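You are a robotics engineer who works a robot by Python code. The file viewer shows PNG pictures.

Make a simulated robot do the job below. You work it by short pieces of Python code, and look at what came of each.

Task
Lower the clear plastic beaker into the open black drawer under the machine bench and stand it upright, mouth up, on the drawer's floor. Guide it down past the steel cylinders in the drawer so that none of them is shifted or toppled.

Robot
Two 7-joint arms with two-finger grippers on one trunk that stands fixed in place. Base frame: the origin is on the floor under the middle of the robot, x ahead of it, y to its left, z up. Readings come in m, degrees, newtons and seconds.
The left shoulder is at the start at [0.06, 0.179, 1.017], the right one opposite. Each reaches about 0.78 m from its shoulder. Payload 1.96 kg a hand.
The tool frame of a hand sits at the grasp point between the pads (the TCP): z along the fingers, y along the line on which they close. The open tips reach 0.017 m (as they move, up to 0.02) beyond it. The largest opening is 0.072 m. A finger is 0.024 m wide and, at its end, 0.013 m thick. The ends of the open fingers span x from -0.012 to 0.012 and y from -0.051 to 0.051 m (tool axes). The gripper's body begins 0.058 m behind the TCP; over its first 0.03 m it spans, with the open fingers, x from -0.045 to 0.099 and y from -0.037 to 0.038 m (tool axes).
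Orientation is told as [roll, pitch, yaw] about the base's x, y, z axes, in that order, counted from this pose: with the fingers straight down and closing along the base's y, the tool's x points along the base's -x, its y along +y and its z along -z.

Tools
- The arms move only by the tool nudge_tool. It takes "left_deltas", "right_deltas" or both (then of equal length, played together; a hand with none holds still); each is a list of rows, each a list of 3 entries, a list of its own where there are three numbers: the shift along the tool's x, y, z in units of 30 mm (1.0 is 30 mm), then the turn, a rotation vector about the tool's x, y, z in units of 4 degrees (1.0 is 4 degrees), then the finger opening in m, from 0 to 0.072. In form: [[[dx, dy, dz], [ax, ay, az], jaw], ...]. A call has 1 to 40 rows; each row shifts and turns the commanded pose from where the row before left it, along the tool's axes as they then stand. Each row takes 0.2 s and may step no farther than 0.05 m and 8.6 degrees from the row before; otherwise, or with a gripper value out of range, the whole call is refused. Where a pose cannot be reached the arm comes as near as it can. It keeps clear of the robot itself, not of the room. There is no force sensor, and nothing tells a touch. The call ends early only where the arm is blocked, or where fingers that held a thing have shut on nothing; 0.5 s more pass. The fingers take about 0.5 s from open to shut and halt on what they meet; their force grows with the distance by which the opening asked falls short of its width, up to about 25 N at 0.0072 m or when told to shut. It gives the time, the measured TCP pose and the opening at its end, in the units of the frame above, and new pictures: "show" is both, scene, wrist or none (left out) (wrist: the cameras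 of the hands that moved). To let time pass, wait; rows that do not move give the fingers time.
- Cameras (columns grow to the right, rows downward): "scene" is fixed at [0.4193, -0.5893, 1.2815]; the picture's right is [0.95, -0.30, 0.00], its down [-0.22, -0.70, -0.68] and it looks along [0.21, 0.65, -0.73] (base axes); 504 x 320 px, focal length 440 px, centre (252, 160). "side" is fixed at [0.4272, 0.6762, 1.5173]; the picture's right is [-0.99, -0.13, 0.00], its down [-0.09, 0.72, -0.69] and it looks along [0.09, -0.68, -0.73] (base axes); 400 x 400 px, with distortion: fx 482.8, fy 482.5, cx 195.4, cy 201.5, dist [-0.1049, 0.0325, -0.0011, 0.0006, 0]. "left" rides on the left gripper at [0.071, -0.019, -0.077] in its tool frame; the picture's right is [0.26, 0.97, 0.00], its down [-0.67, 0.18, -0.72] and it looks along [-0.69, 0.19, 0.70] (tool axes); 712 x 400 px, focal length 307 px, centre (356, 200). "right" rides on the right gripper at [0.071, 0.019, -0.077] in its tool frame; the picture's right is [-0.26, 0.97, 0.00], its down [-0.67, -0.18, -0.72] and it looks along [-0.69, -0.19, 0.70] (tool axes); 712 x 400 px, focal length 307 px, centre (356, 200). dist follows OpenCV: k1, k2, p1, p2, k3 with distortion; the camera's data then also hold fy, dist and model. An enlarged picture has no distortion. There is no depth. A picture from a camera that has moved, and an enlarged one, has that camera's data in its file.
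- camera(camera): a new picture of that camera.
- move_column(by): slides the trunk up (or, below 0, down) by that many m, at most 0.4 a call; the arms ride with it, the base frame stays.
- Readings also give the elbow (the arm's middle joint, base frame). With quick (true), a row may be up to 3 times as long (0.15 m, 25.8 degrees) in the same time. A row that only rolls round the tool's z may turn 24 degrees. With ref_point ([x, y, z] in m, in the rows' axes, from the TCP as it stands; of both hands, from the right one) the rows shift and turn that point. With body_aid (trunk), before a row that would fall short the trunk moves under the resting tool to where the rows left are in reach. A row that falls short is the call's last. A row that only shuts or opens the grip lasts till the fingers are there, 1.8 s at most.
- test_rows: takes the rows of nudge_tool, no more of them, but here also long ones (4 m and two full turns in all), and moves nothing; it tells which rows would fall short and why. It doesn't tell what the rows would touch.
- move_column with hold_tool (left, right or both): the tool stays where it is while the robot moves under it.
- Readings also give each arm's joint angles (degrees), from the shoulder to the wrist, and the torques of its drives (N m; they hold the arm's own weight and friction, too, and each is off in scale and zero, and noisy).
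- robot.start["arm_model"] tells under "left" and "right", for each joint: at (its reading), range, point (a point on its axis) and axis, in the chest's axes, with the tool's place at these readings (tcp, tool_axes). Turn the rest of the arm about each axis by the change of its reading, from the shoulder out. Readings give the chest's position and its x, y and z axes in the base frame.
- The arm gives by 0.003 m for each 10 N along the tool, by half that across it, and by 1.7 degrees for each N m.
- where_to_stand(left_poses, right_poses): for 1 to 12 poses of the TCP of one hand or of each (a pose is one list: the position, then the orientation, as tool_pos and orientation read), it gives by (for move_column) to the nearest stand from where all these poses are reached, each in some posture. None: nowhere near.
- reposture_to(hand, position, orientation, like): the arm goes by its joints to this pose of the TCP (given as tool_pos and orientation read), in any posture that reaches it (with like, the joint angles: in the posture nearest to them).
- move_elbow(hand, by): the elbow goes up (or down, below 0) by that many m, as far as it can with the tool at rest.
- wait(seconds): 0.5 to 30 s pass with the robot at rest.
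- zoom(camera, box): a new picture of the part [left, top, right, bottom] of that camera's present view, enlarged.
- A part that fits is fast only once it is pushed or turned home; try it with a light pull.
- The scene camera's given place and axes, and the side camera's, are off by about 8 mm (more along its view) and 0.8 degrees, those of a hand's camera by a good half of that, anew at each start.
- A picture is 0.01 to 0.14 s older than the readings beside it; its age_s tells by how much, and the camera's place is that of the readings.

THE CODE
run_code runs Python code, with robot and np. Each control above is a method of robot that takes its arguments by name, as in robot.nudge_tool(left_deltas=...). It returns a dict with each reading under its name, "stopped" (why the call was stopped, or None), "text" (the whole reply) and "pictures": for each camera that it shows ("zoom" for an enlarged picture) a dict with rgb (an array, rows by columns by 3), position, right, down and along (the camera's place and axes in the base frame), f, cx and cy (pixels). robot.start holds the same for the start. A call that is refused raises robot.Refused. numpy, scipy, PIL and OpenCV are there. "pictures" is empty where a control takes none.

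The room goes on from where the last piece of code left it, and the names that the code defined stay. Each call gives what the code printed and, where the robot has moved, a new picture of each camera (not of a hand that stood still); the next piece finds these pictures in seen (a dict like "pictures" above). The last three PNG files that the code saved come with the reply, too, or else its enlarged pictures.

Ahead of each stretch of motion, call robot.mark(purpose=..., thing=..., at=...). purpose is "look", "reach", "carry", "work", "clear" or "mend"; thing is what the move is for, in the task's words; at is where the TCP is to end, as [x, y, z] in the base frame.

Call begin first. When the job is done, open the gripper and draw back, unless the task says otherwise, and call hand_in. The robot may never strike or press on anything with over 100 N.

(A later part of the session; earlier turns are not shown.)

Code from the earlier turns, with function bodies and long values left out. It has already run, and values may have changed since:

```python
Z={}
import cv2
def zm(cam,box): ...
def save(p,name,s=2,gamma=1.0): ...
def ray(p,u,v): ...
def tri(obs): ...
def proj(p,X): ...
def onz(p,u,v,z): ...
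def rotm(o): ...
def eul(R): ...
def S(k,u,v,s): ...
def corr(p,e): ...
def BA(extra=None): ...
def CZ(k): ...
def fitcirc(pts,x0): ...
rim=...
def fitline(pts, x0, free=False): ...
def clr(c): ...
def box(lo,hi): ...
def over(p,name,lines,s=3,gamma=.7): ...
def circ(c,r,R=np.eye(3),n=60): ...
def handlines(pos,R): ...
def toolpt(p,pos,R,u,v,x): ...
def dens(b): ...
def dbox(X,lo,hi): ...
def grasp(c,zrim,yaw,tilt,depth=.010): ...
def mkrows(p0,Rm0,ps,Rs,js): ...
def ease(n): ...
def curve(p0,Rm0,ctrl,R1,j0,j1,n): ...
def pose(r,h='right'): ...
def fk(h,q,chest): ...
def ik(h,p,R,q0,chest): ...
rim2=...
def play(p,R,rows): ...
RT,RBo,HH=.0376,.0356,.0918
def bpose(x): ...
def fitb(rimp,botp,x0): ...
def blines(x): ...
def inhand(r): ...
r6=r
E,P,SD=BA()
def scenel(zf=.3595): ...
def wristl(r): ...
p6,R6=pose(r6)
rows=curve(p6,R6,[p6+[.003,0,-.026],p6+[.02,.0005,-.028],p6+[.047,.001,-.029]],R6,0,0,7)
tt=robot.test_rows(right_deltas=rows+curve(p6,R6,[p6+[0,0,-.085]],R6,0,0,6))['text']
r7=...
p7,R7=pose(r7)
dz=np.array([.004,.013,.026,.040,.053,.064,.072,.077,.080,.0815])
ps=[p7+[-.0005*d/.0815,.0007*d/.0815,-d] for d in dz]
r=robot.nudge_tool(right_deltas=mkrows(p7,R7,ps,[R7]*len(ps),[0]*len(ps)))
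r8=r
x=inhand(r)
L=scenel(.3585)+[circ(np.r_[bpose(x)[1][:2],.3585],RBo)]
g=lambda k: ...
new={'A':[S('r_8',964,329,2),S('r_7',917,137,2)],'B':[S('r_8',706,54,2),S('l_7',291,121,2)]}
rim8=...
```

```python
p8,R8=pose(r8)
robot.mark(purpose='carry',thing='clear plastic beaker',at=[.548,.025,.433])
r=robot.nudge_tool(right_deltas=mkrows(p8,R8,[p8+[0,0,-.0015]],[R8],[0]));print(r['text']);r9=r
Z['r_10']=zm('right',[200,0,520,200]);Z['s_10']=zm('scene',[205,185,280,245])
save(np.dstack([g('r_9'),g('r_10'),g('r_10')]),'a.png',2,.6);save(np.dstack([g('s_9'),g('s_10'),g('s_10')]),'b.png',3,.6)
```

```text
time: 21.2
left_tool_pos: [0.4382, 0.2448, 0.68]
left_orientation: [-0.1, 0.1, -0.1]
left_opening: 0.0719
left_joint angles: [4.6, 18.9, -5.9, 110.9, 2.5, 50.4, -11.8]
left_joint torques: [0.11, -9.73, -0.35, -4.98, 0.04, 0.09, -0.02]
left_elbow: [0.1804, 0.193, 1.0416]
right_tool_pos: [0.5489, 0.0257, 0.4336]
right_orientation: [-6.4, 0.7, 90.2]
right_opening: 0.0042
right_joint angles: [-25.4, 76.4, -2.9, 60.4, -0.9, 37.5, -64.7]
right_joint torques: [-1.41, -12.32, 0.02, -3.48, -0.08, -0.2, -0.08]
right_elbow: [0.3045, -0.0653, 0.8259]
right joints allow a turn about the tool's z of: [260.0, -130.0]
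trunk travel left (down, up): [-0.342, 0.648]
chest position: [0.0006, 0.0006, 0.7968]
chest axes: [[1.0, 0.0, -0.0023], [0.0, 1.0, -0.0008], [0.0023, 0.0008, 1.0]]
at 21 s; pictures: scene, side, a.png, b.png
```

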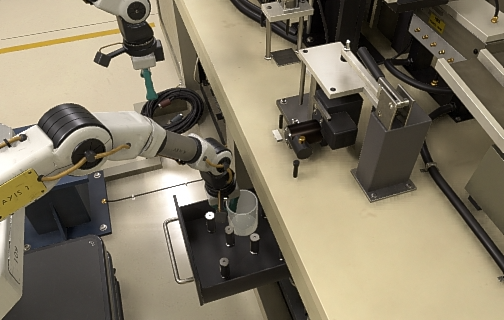

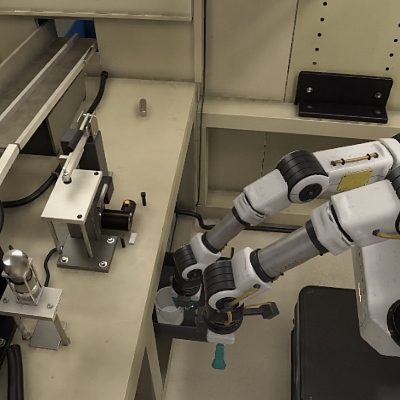

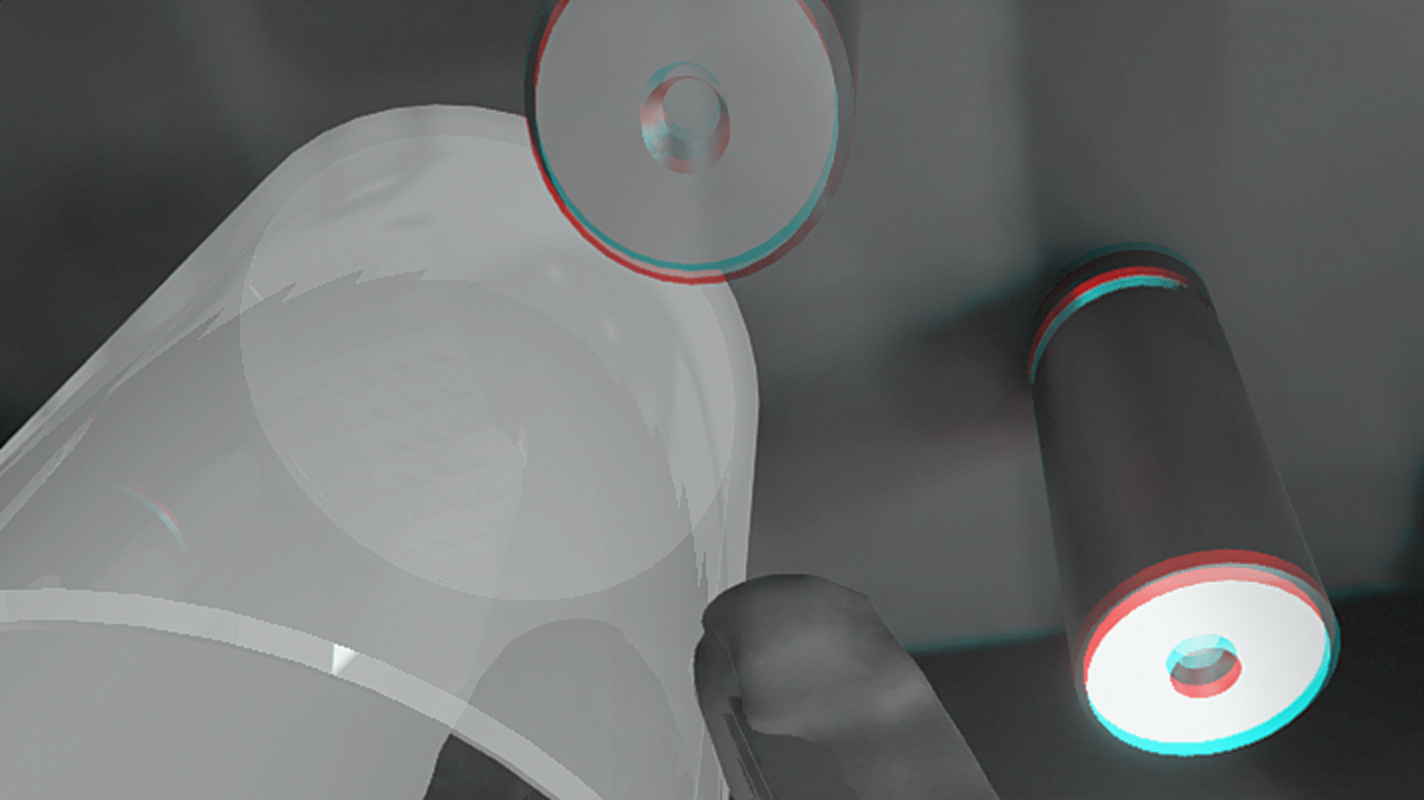

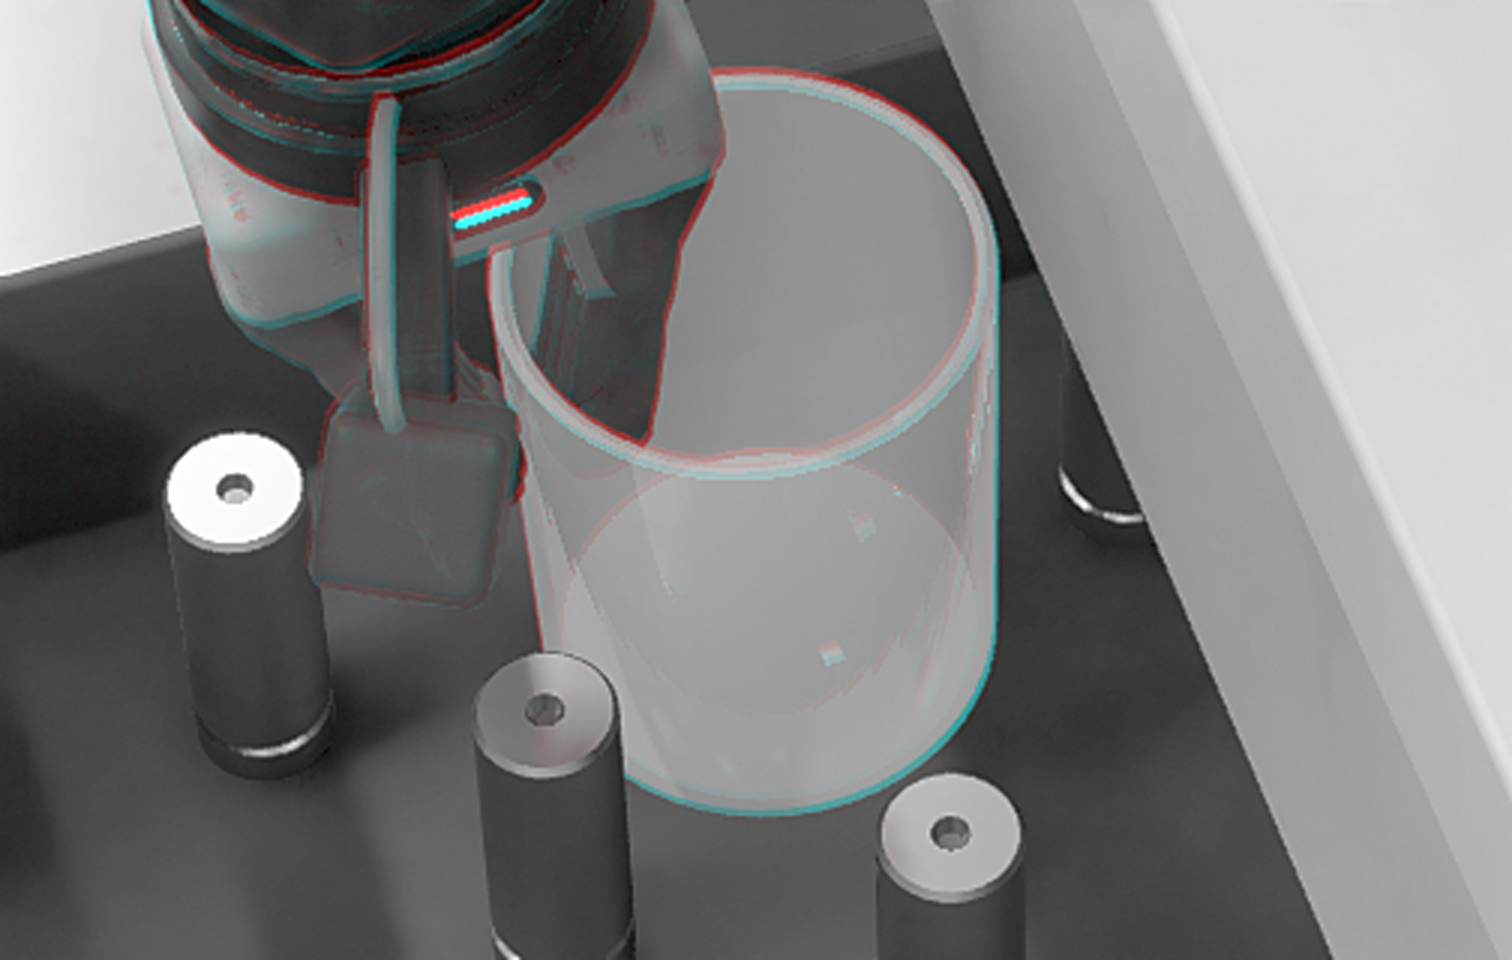

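```python
p9,R9=pose(r9)
robot.mark(purpose='clear',thing='clear plastic beaker',at=[.548,.025,.432])
q=p9+[0,0,-.0013]
r=robot.nudge_tool(right_deltas=mkrows(p9,R9,[q,q],[R9,R9],[0,.020]));print(r['text']);r10=r
Z['s_11']=zm('scene',[205,185,280,245]);Z['l_11']=zm('left',[0,0,300,200])
save(np.dstack([g('s_10'),g('s_11'),g('s_11')]),'b.png',3,.6);save(Z['l_11'],'a.png',2,.7)
```

```text
time: 22.1
left_tool_pos: [0.4383, 0.2448, 0.68]
left_orientation: [-0.1, 0.1, -0.1]
left_opening: 0.0719
left_joint angles: [4.6, 18.9, -5.9, 110.8, 2.5, 50.4, -11.8]
left_joint torques: [0.48, -10.16, -0.47, -4.78, 0.03, 0.09, 0.03]
left_elbow: [0.1804, 0.193, 1.0416]
right_tool_pos: [0.5495, 0.0254, 0.4316]
right_orientation: [-6.3, 0.9, 90.2]
right_opening: 0.0199
right_joint angles: [-25.4, 76.9, -2.9, 59.9, -0.9, 37.6, -64.7]
right_joint torques: [-1.15, -12.42, -0.14, -3.34, -0.13, -0.17, -0.08]
right_elbow: [0.3027, -0.0619, 0.8238]
right joints allow a turn about the tool's z of: [260.0, -130.0]
trunk travel left (down, up): [-0.342, 0.648]
chest position: [0.0006, 0.0006, 0.7968]
chest axes: [[1.0, 0.0, -0.0023], [0.0, 1.0, -0.0008], [0.0023, 0.0008, 1.0]]
at 22 s; pictures: scene, right, side, b.png, a.png
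```

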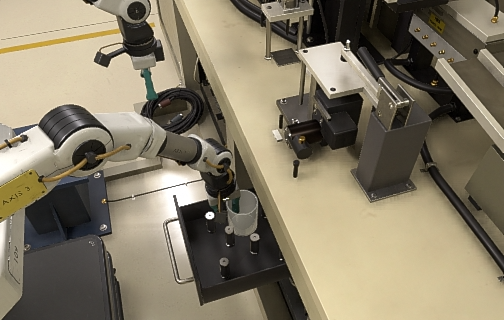

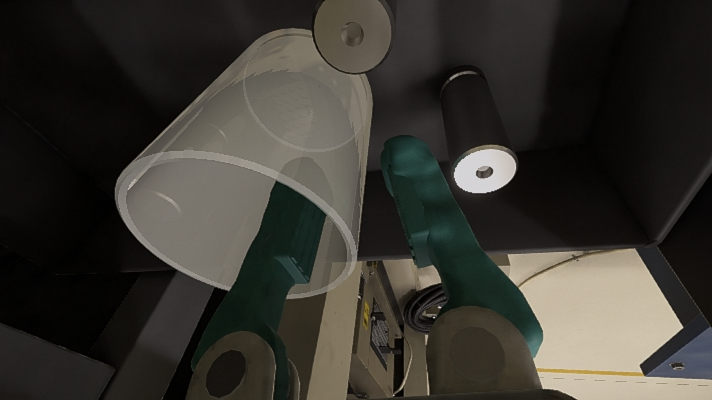

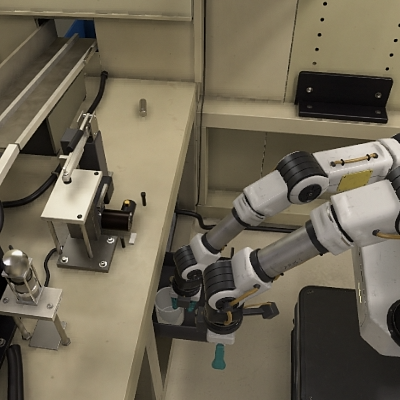

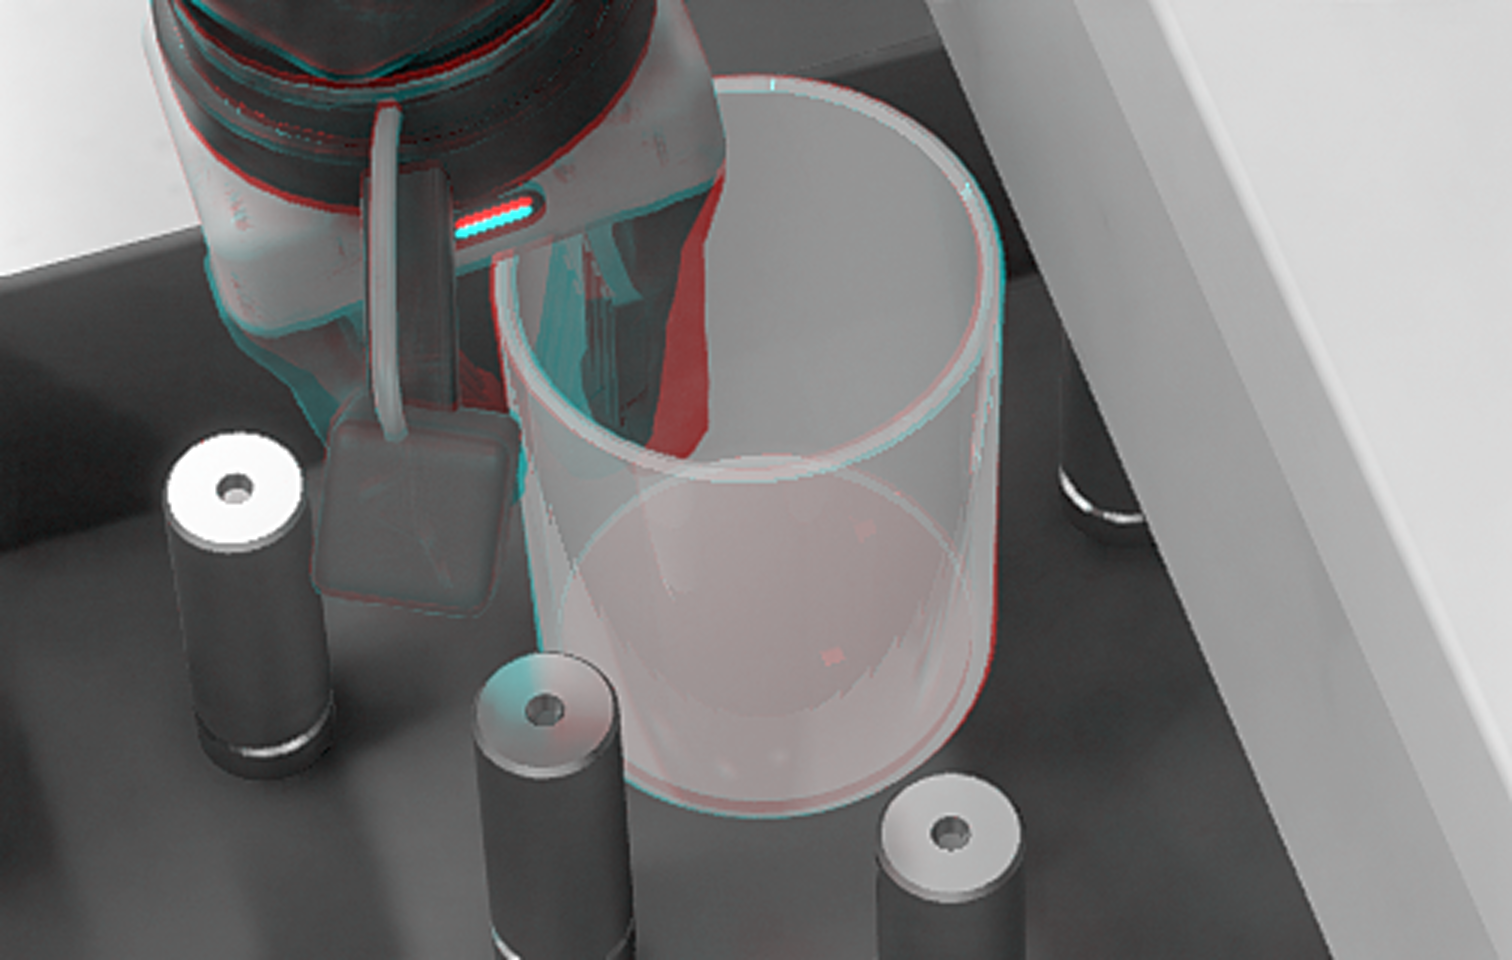

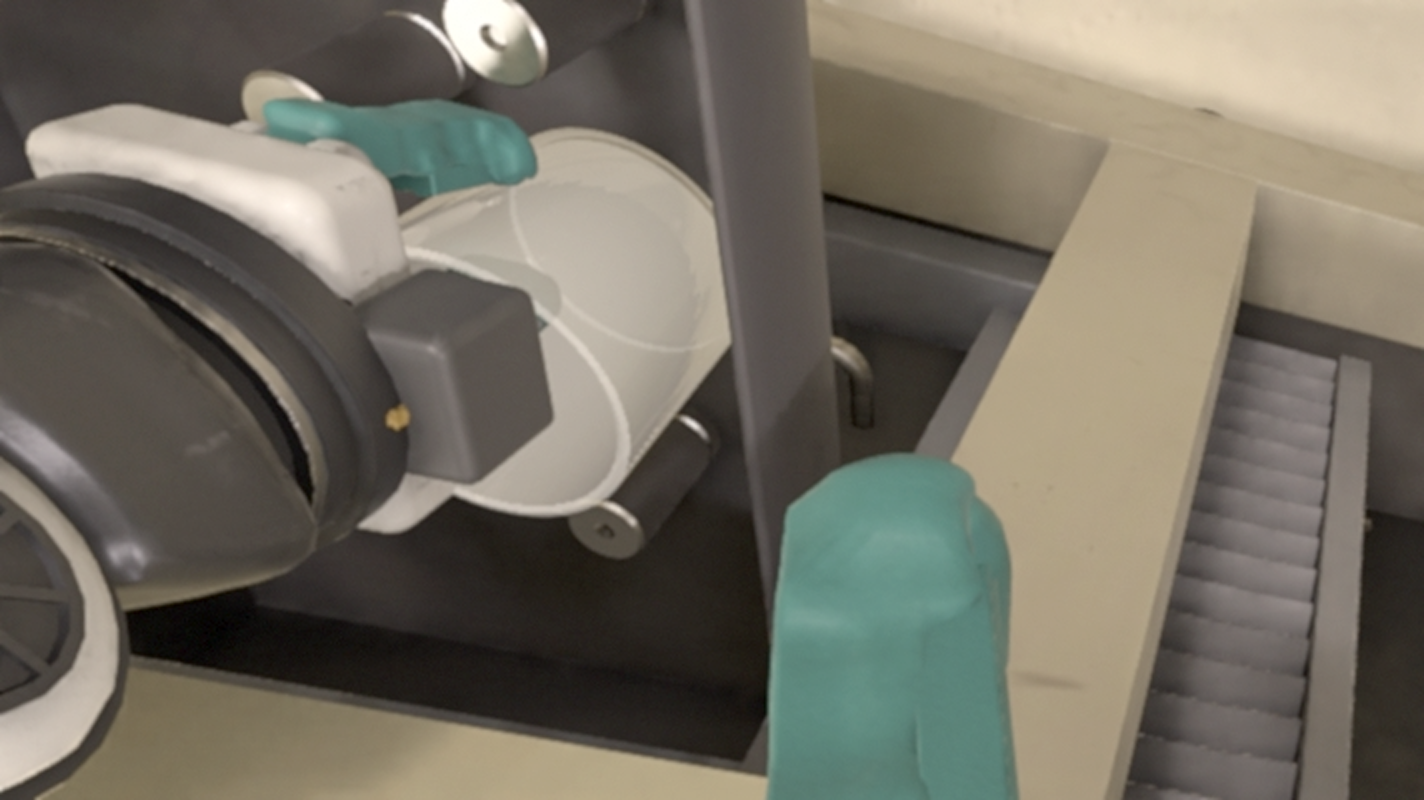

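```python
pa,Ra=pose(r10)
off=np.array([[0,0,.005],[0,0,.017],[0,0,.034],[-.001,0,.055],[-.007,-.003,.080],[-.018,-.008,.107],[-.031,-.014,.133],[-.044,-.02,.157],[-.054,-.025,.176],[-.06,-.028,.187],[-.062,-.029,.19]])
js=[.02,.02,.02,.02,.028,.038,.048,.058,.068,.072,.072]
rows=mkrows(pa,Ra,pa+off,[Ra]*len(off),js)
tt=robot.test_rows(right_deltas=rows)['text'];print(tt)
if tt.startswith('every row'):
    robot.mark(purpose='clear',thing='clear plastic beaker',at=(pa+off[-1]).tolist())
    r=robot.nudge_tool(right_deltas=rows);print(r['text'])
    Z['s_e']=zm('scene',[150,170,330,320]);Z['l_e']=zm('left',[0,0,300,200])
    save(np.dstack([g('s_dr'),g('s_e'),g('s_e')]),'a.png',3,.6)
    over(CZ('l_e'),'b.png',[circ(P[k],.0106) for k in 'ABCDEF'],2,.6);save(Z['s_e'],'c.png',2,.7)
```

```text
every row is in reach
time: 24.7
left_tool_pos: [0.4382, 0.2447, 0.68]
left_orientation: [-0.1, 0.1, -0.1]
left_opening: 0.0719
left_joint angles: [4.6, 18.9, -5.9, 110.7, 2.5, 50.5, -11.8]
left_joint torques: [0.18, -10.53, -0.36, -4.86, 0.0, 0.02, -0.01]
left_elbow: [0.1804, 0.193, 1.0416]
right_tool_pos: [0.4881, -0.0036, 0.6197]
right_orientation: [-6.7, 0.6, 90.4]
right_opening: 0.0719
right_joint angles: [-27.3, 36.0, -4.7, 96.8, -0.7, 41.1, -66.2]
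right_joint torques: [-1.0, -9.1, 0.01, -4.04, -0.11, -0.06, -0.1]
right_elbow: [0.2269, -0.0979, 0.9936]
right joints allow a turn about the tool's z of: [270.0, -140.0]
trunk travel left (down, up): [-0.342, 0.648]
chest position: [0.0015, 0.001, 0.7961]
chest axes: [[1.0, 0.0, -0.0019], [0.0, 1.0, -0.0006], [0.0019, 0.0006, 1.0]]
at 25 s; pictures: scene, right, side, a.png, b.png, c.png
```

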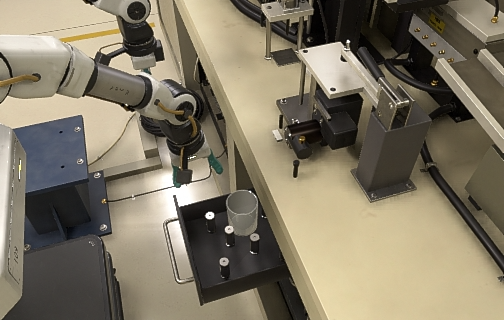

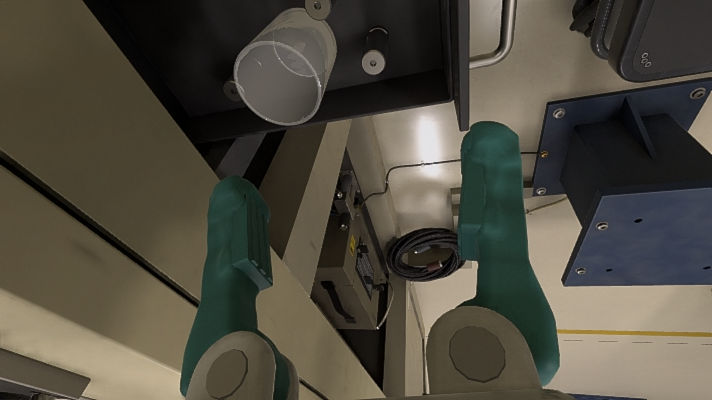

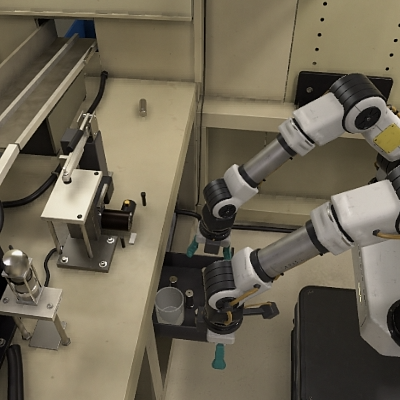

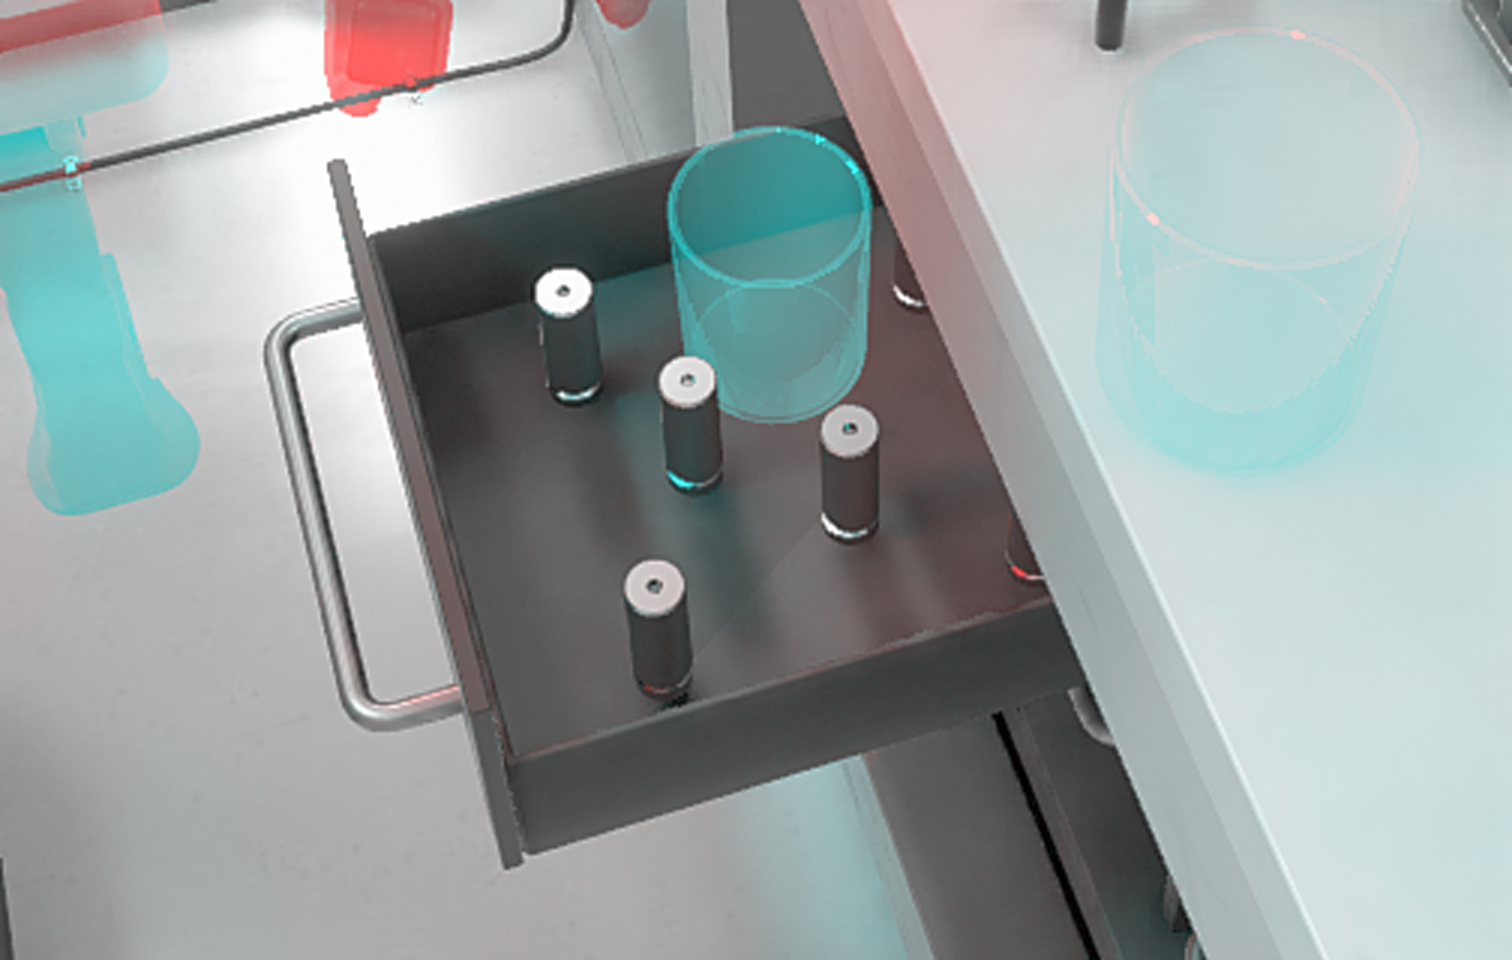

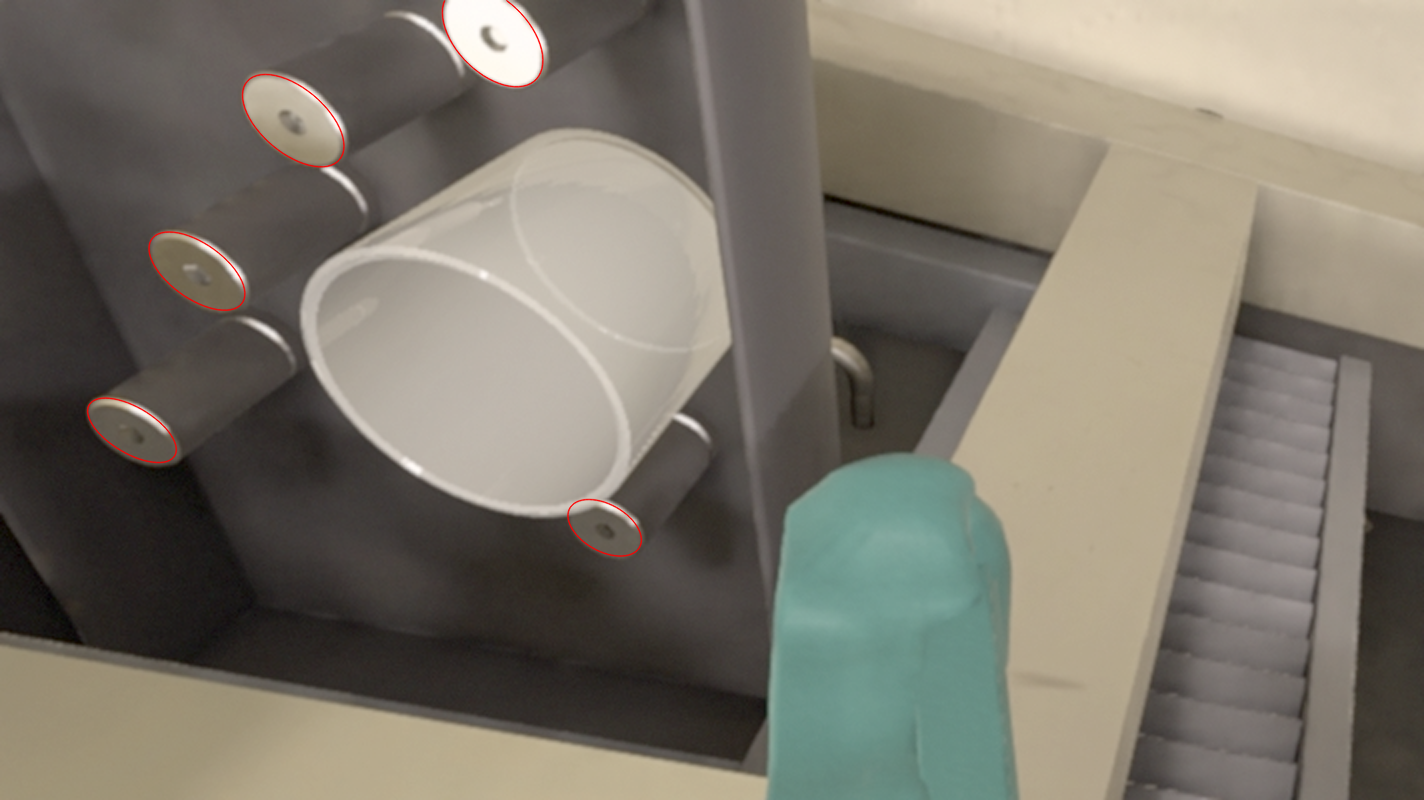

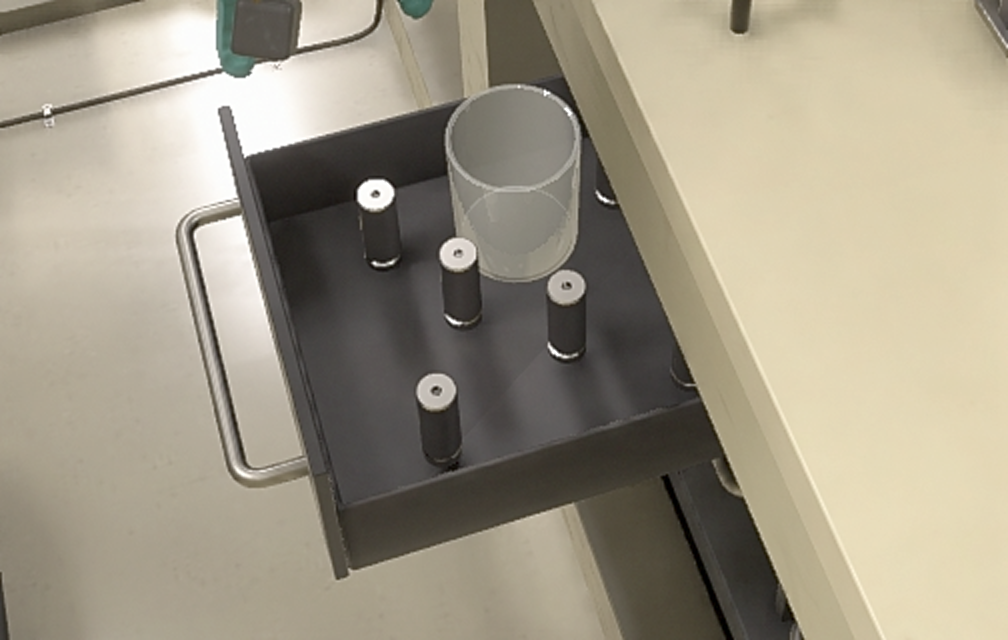

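Request:
hand_in()

```text
Handed in.
```

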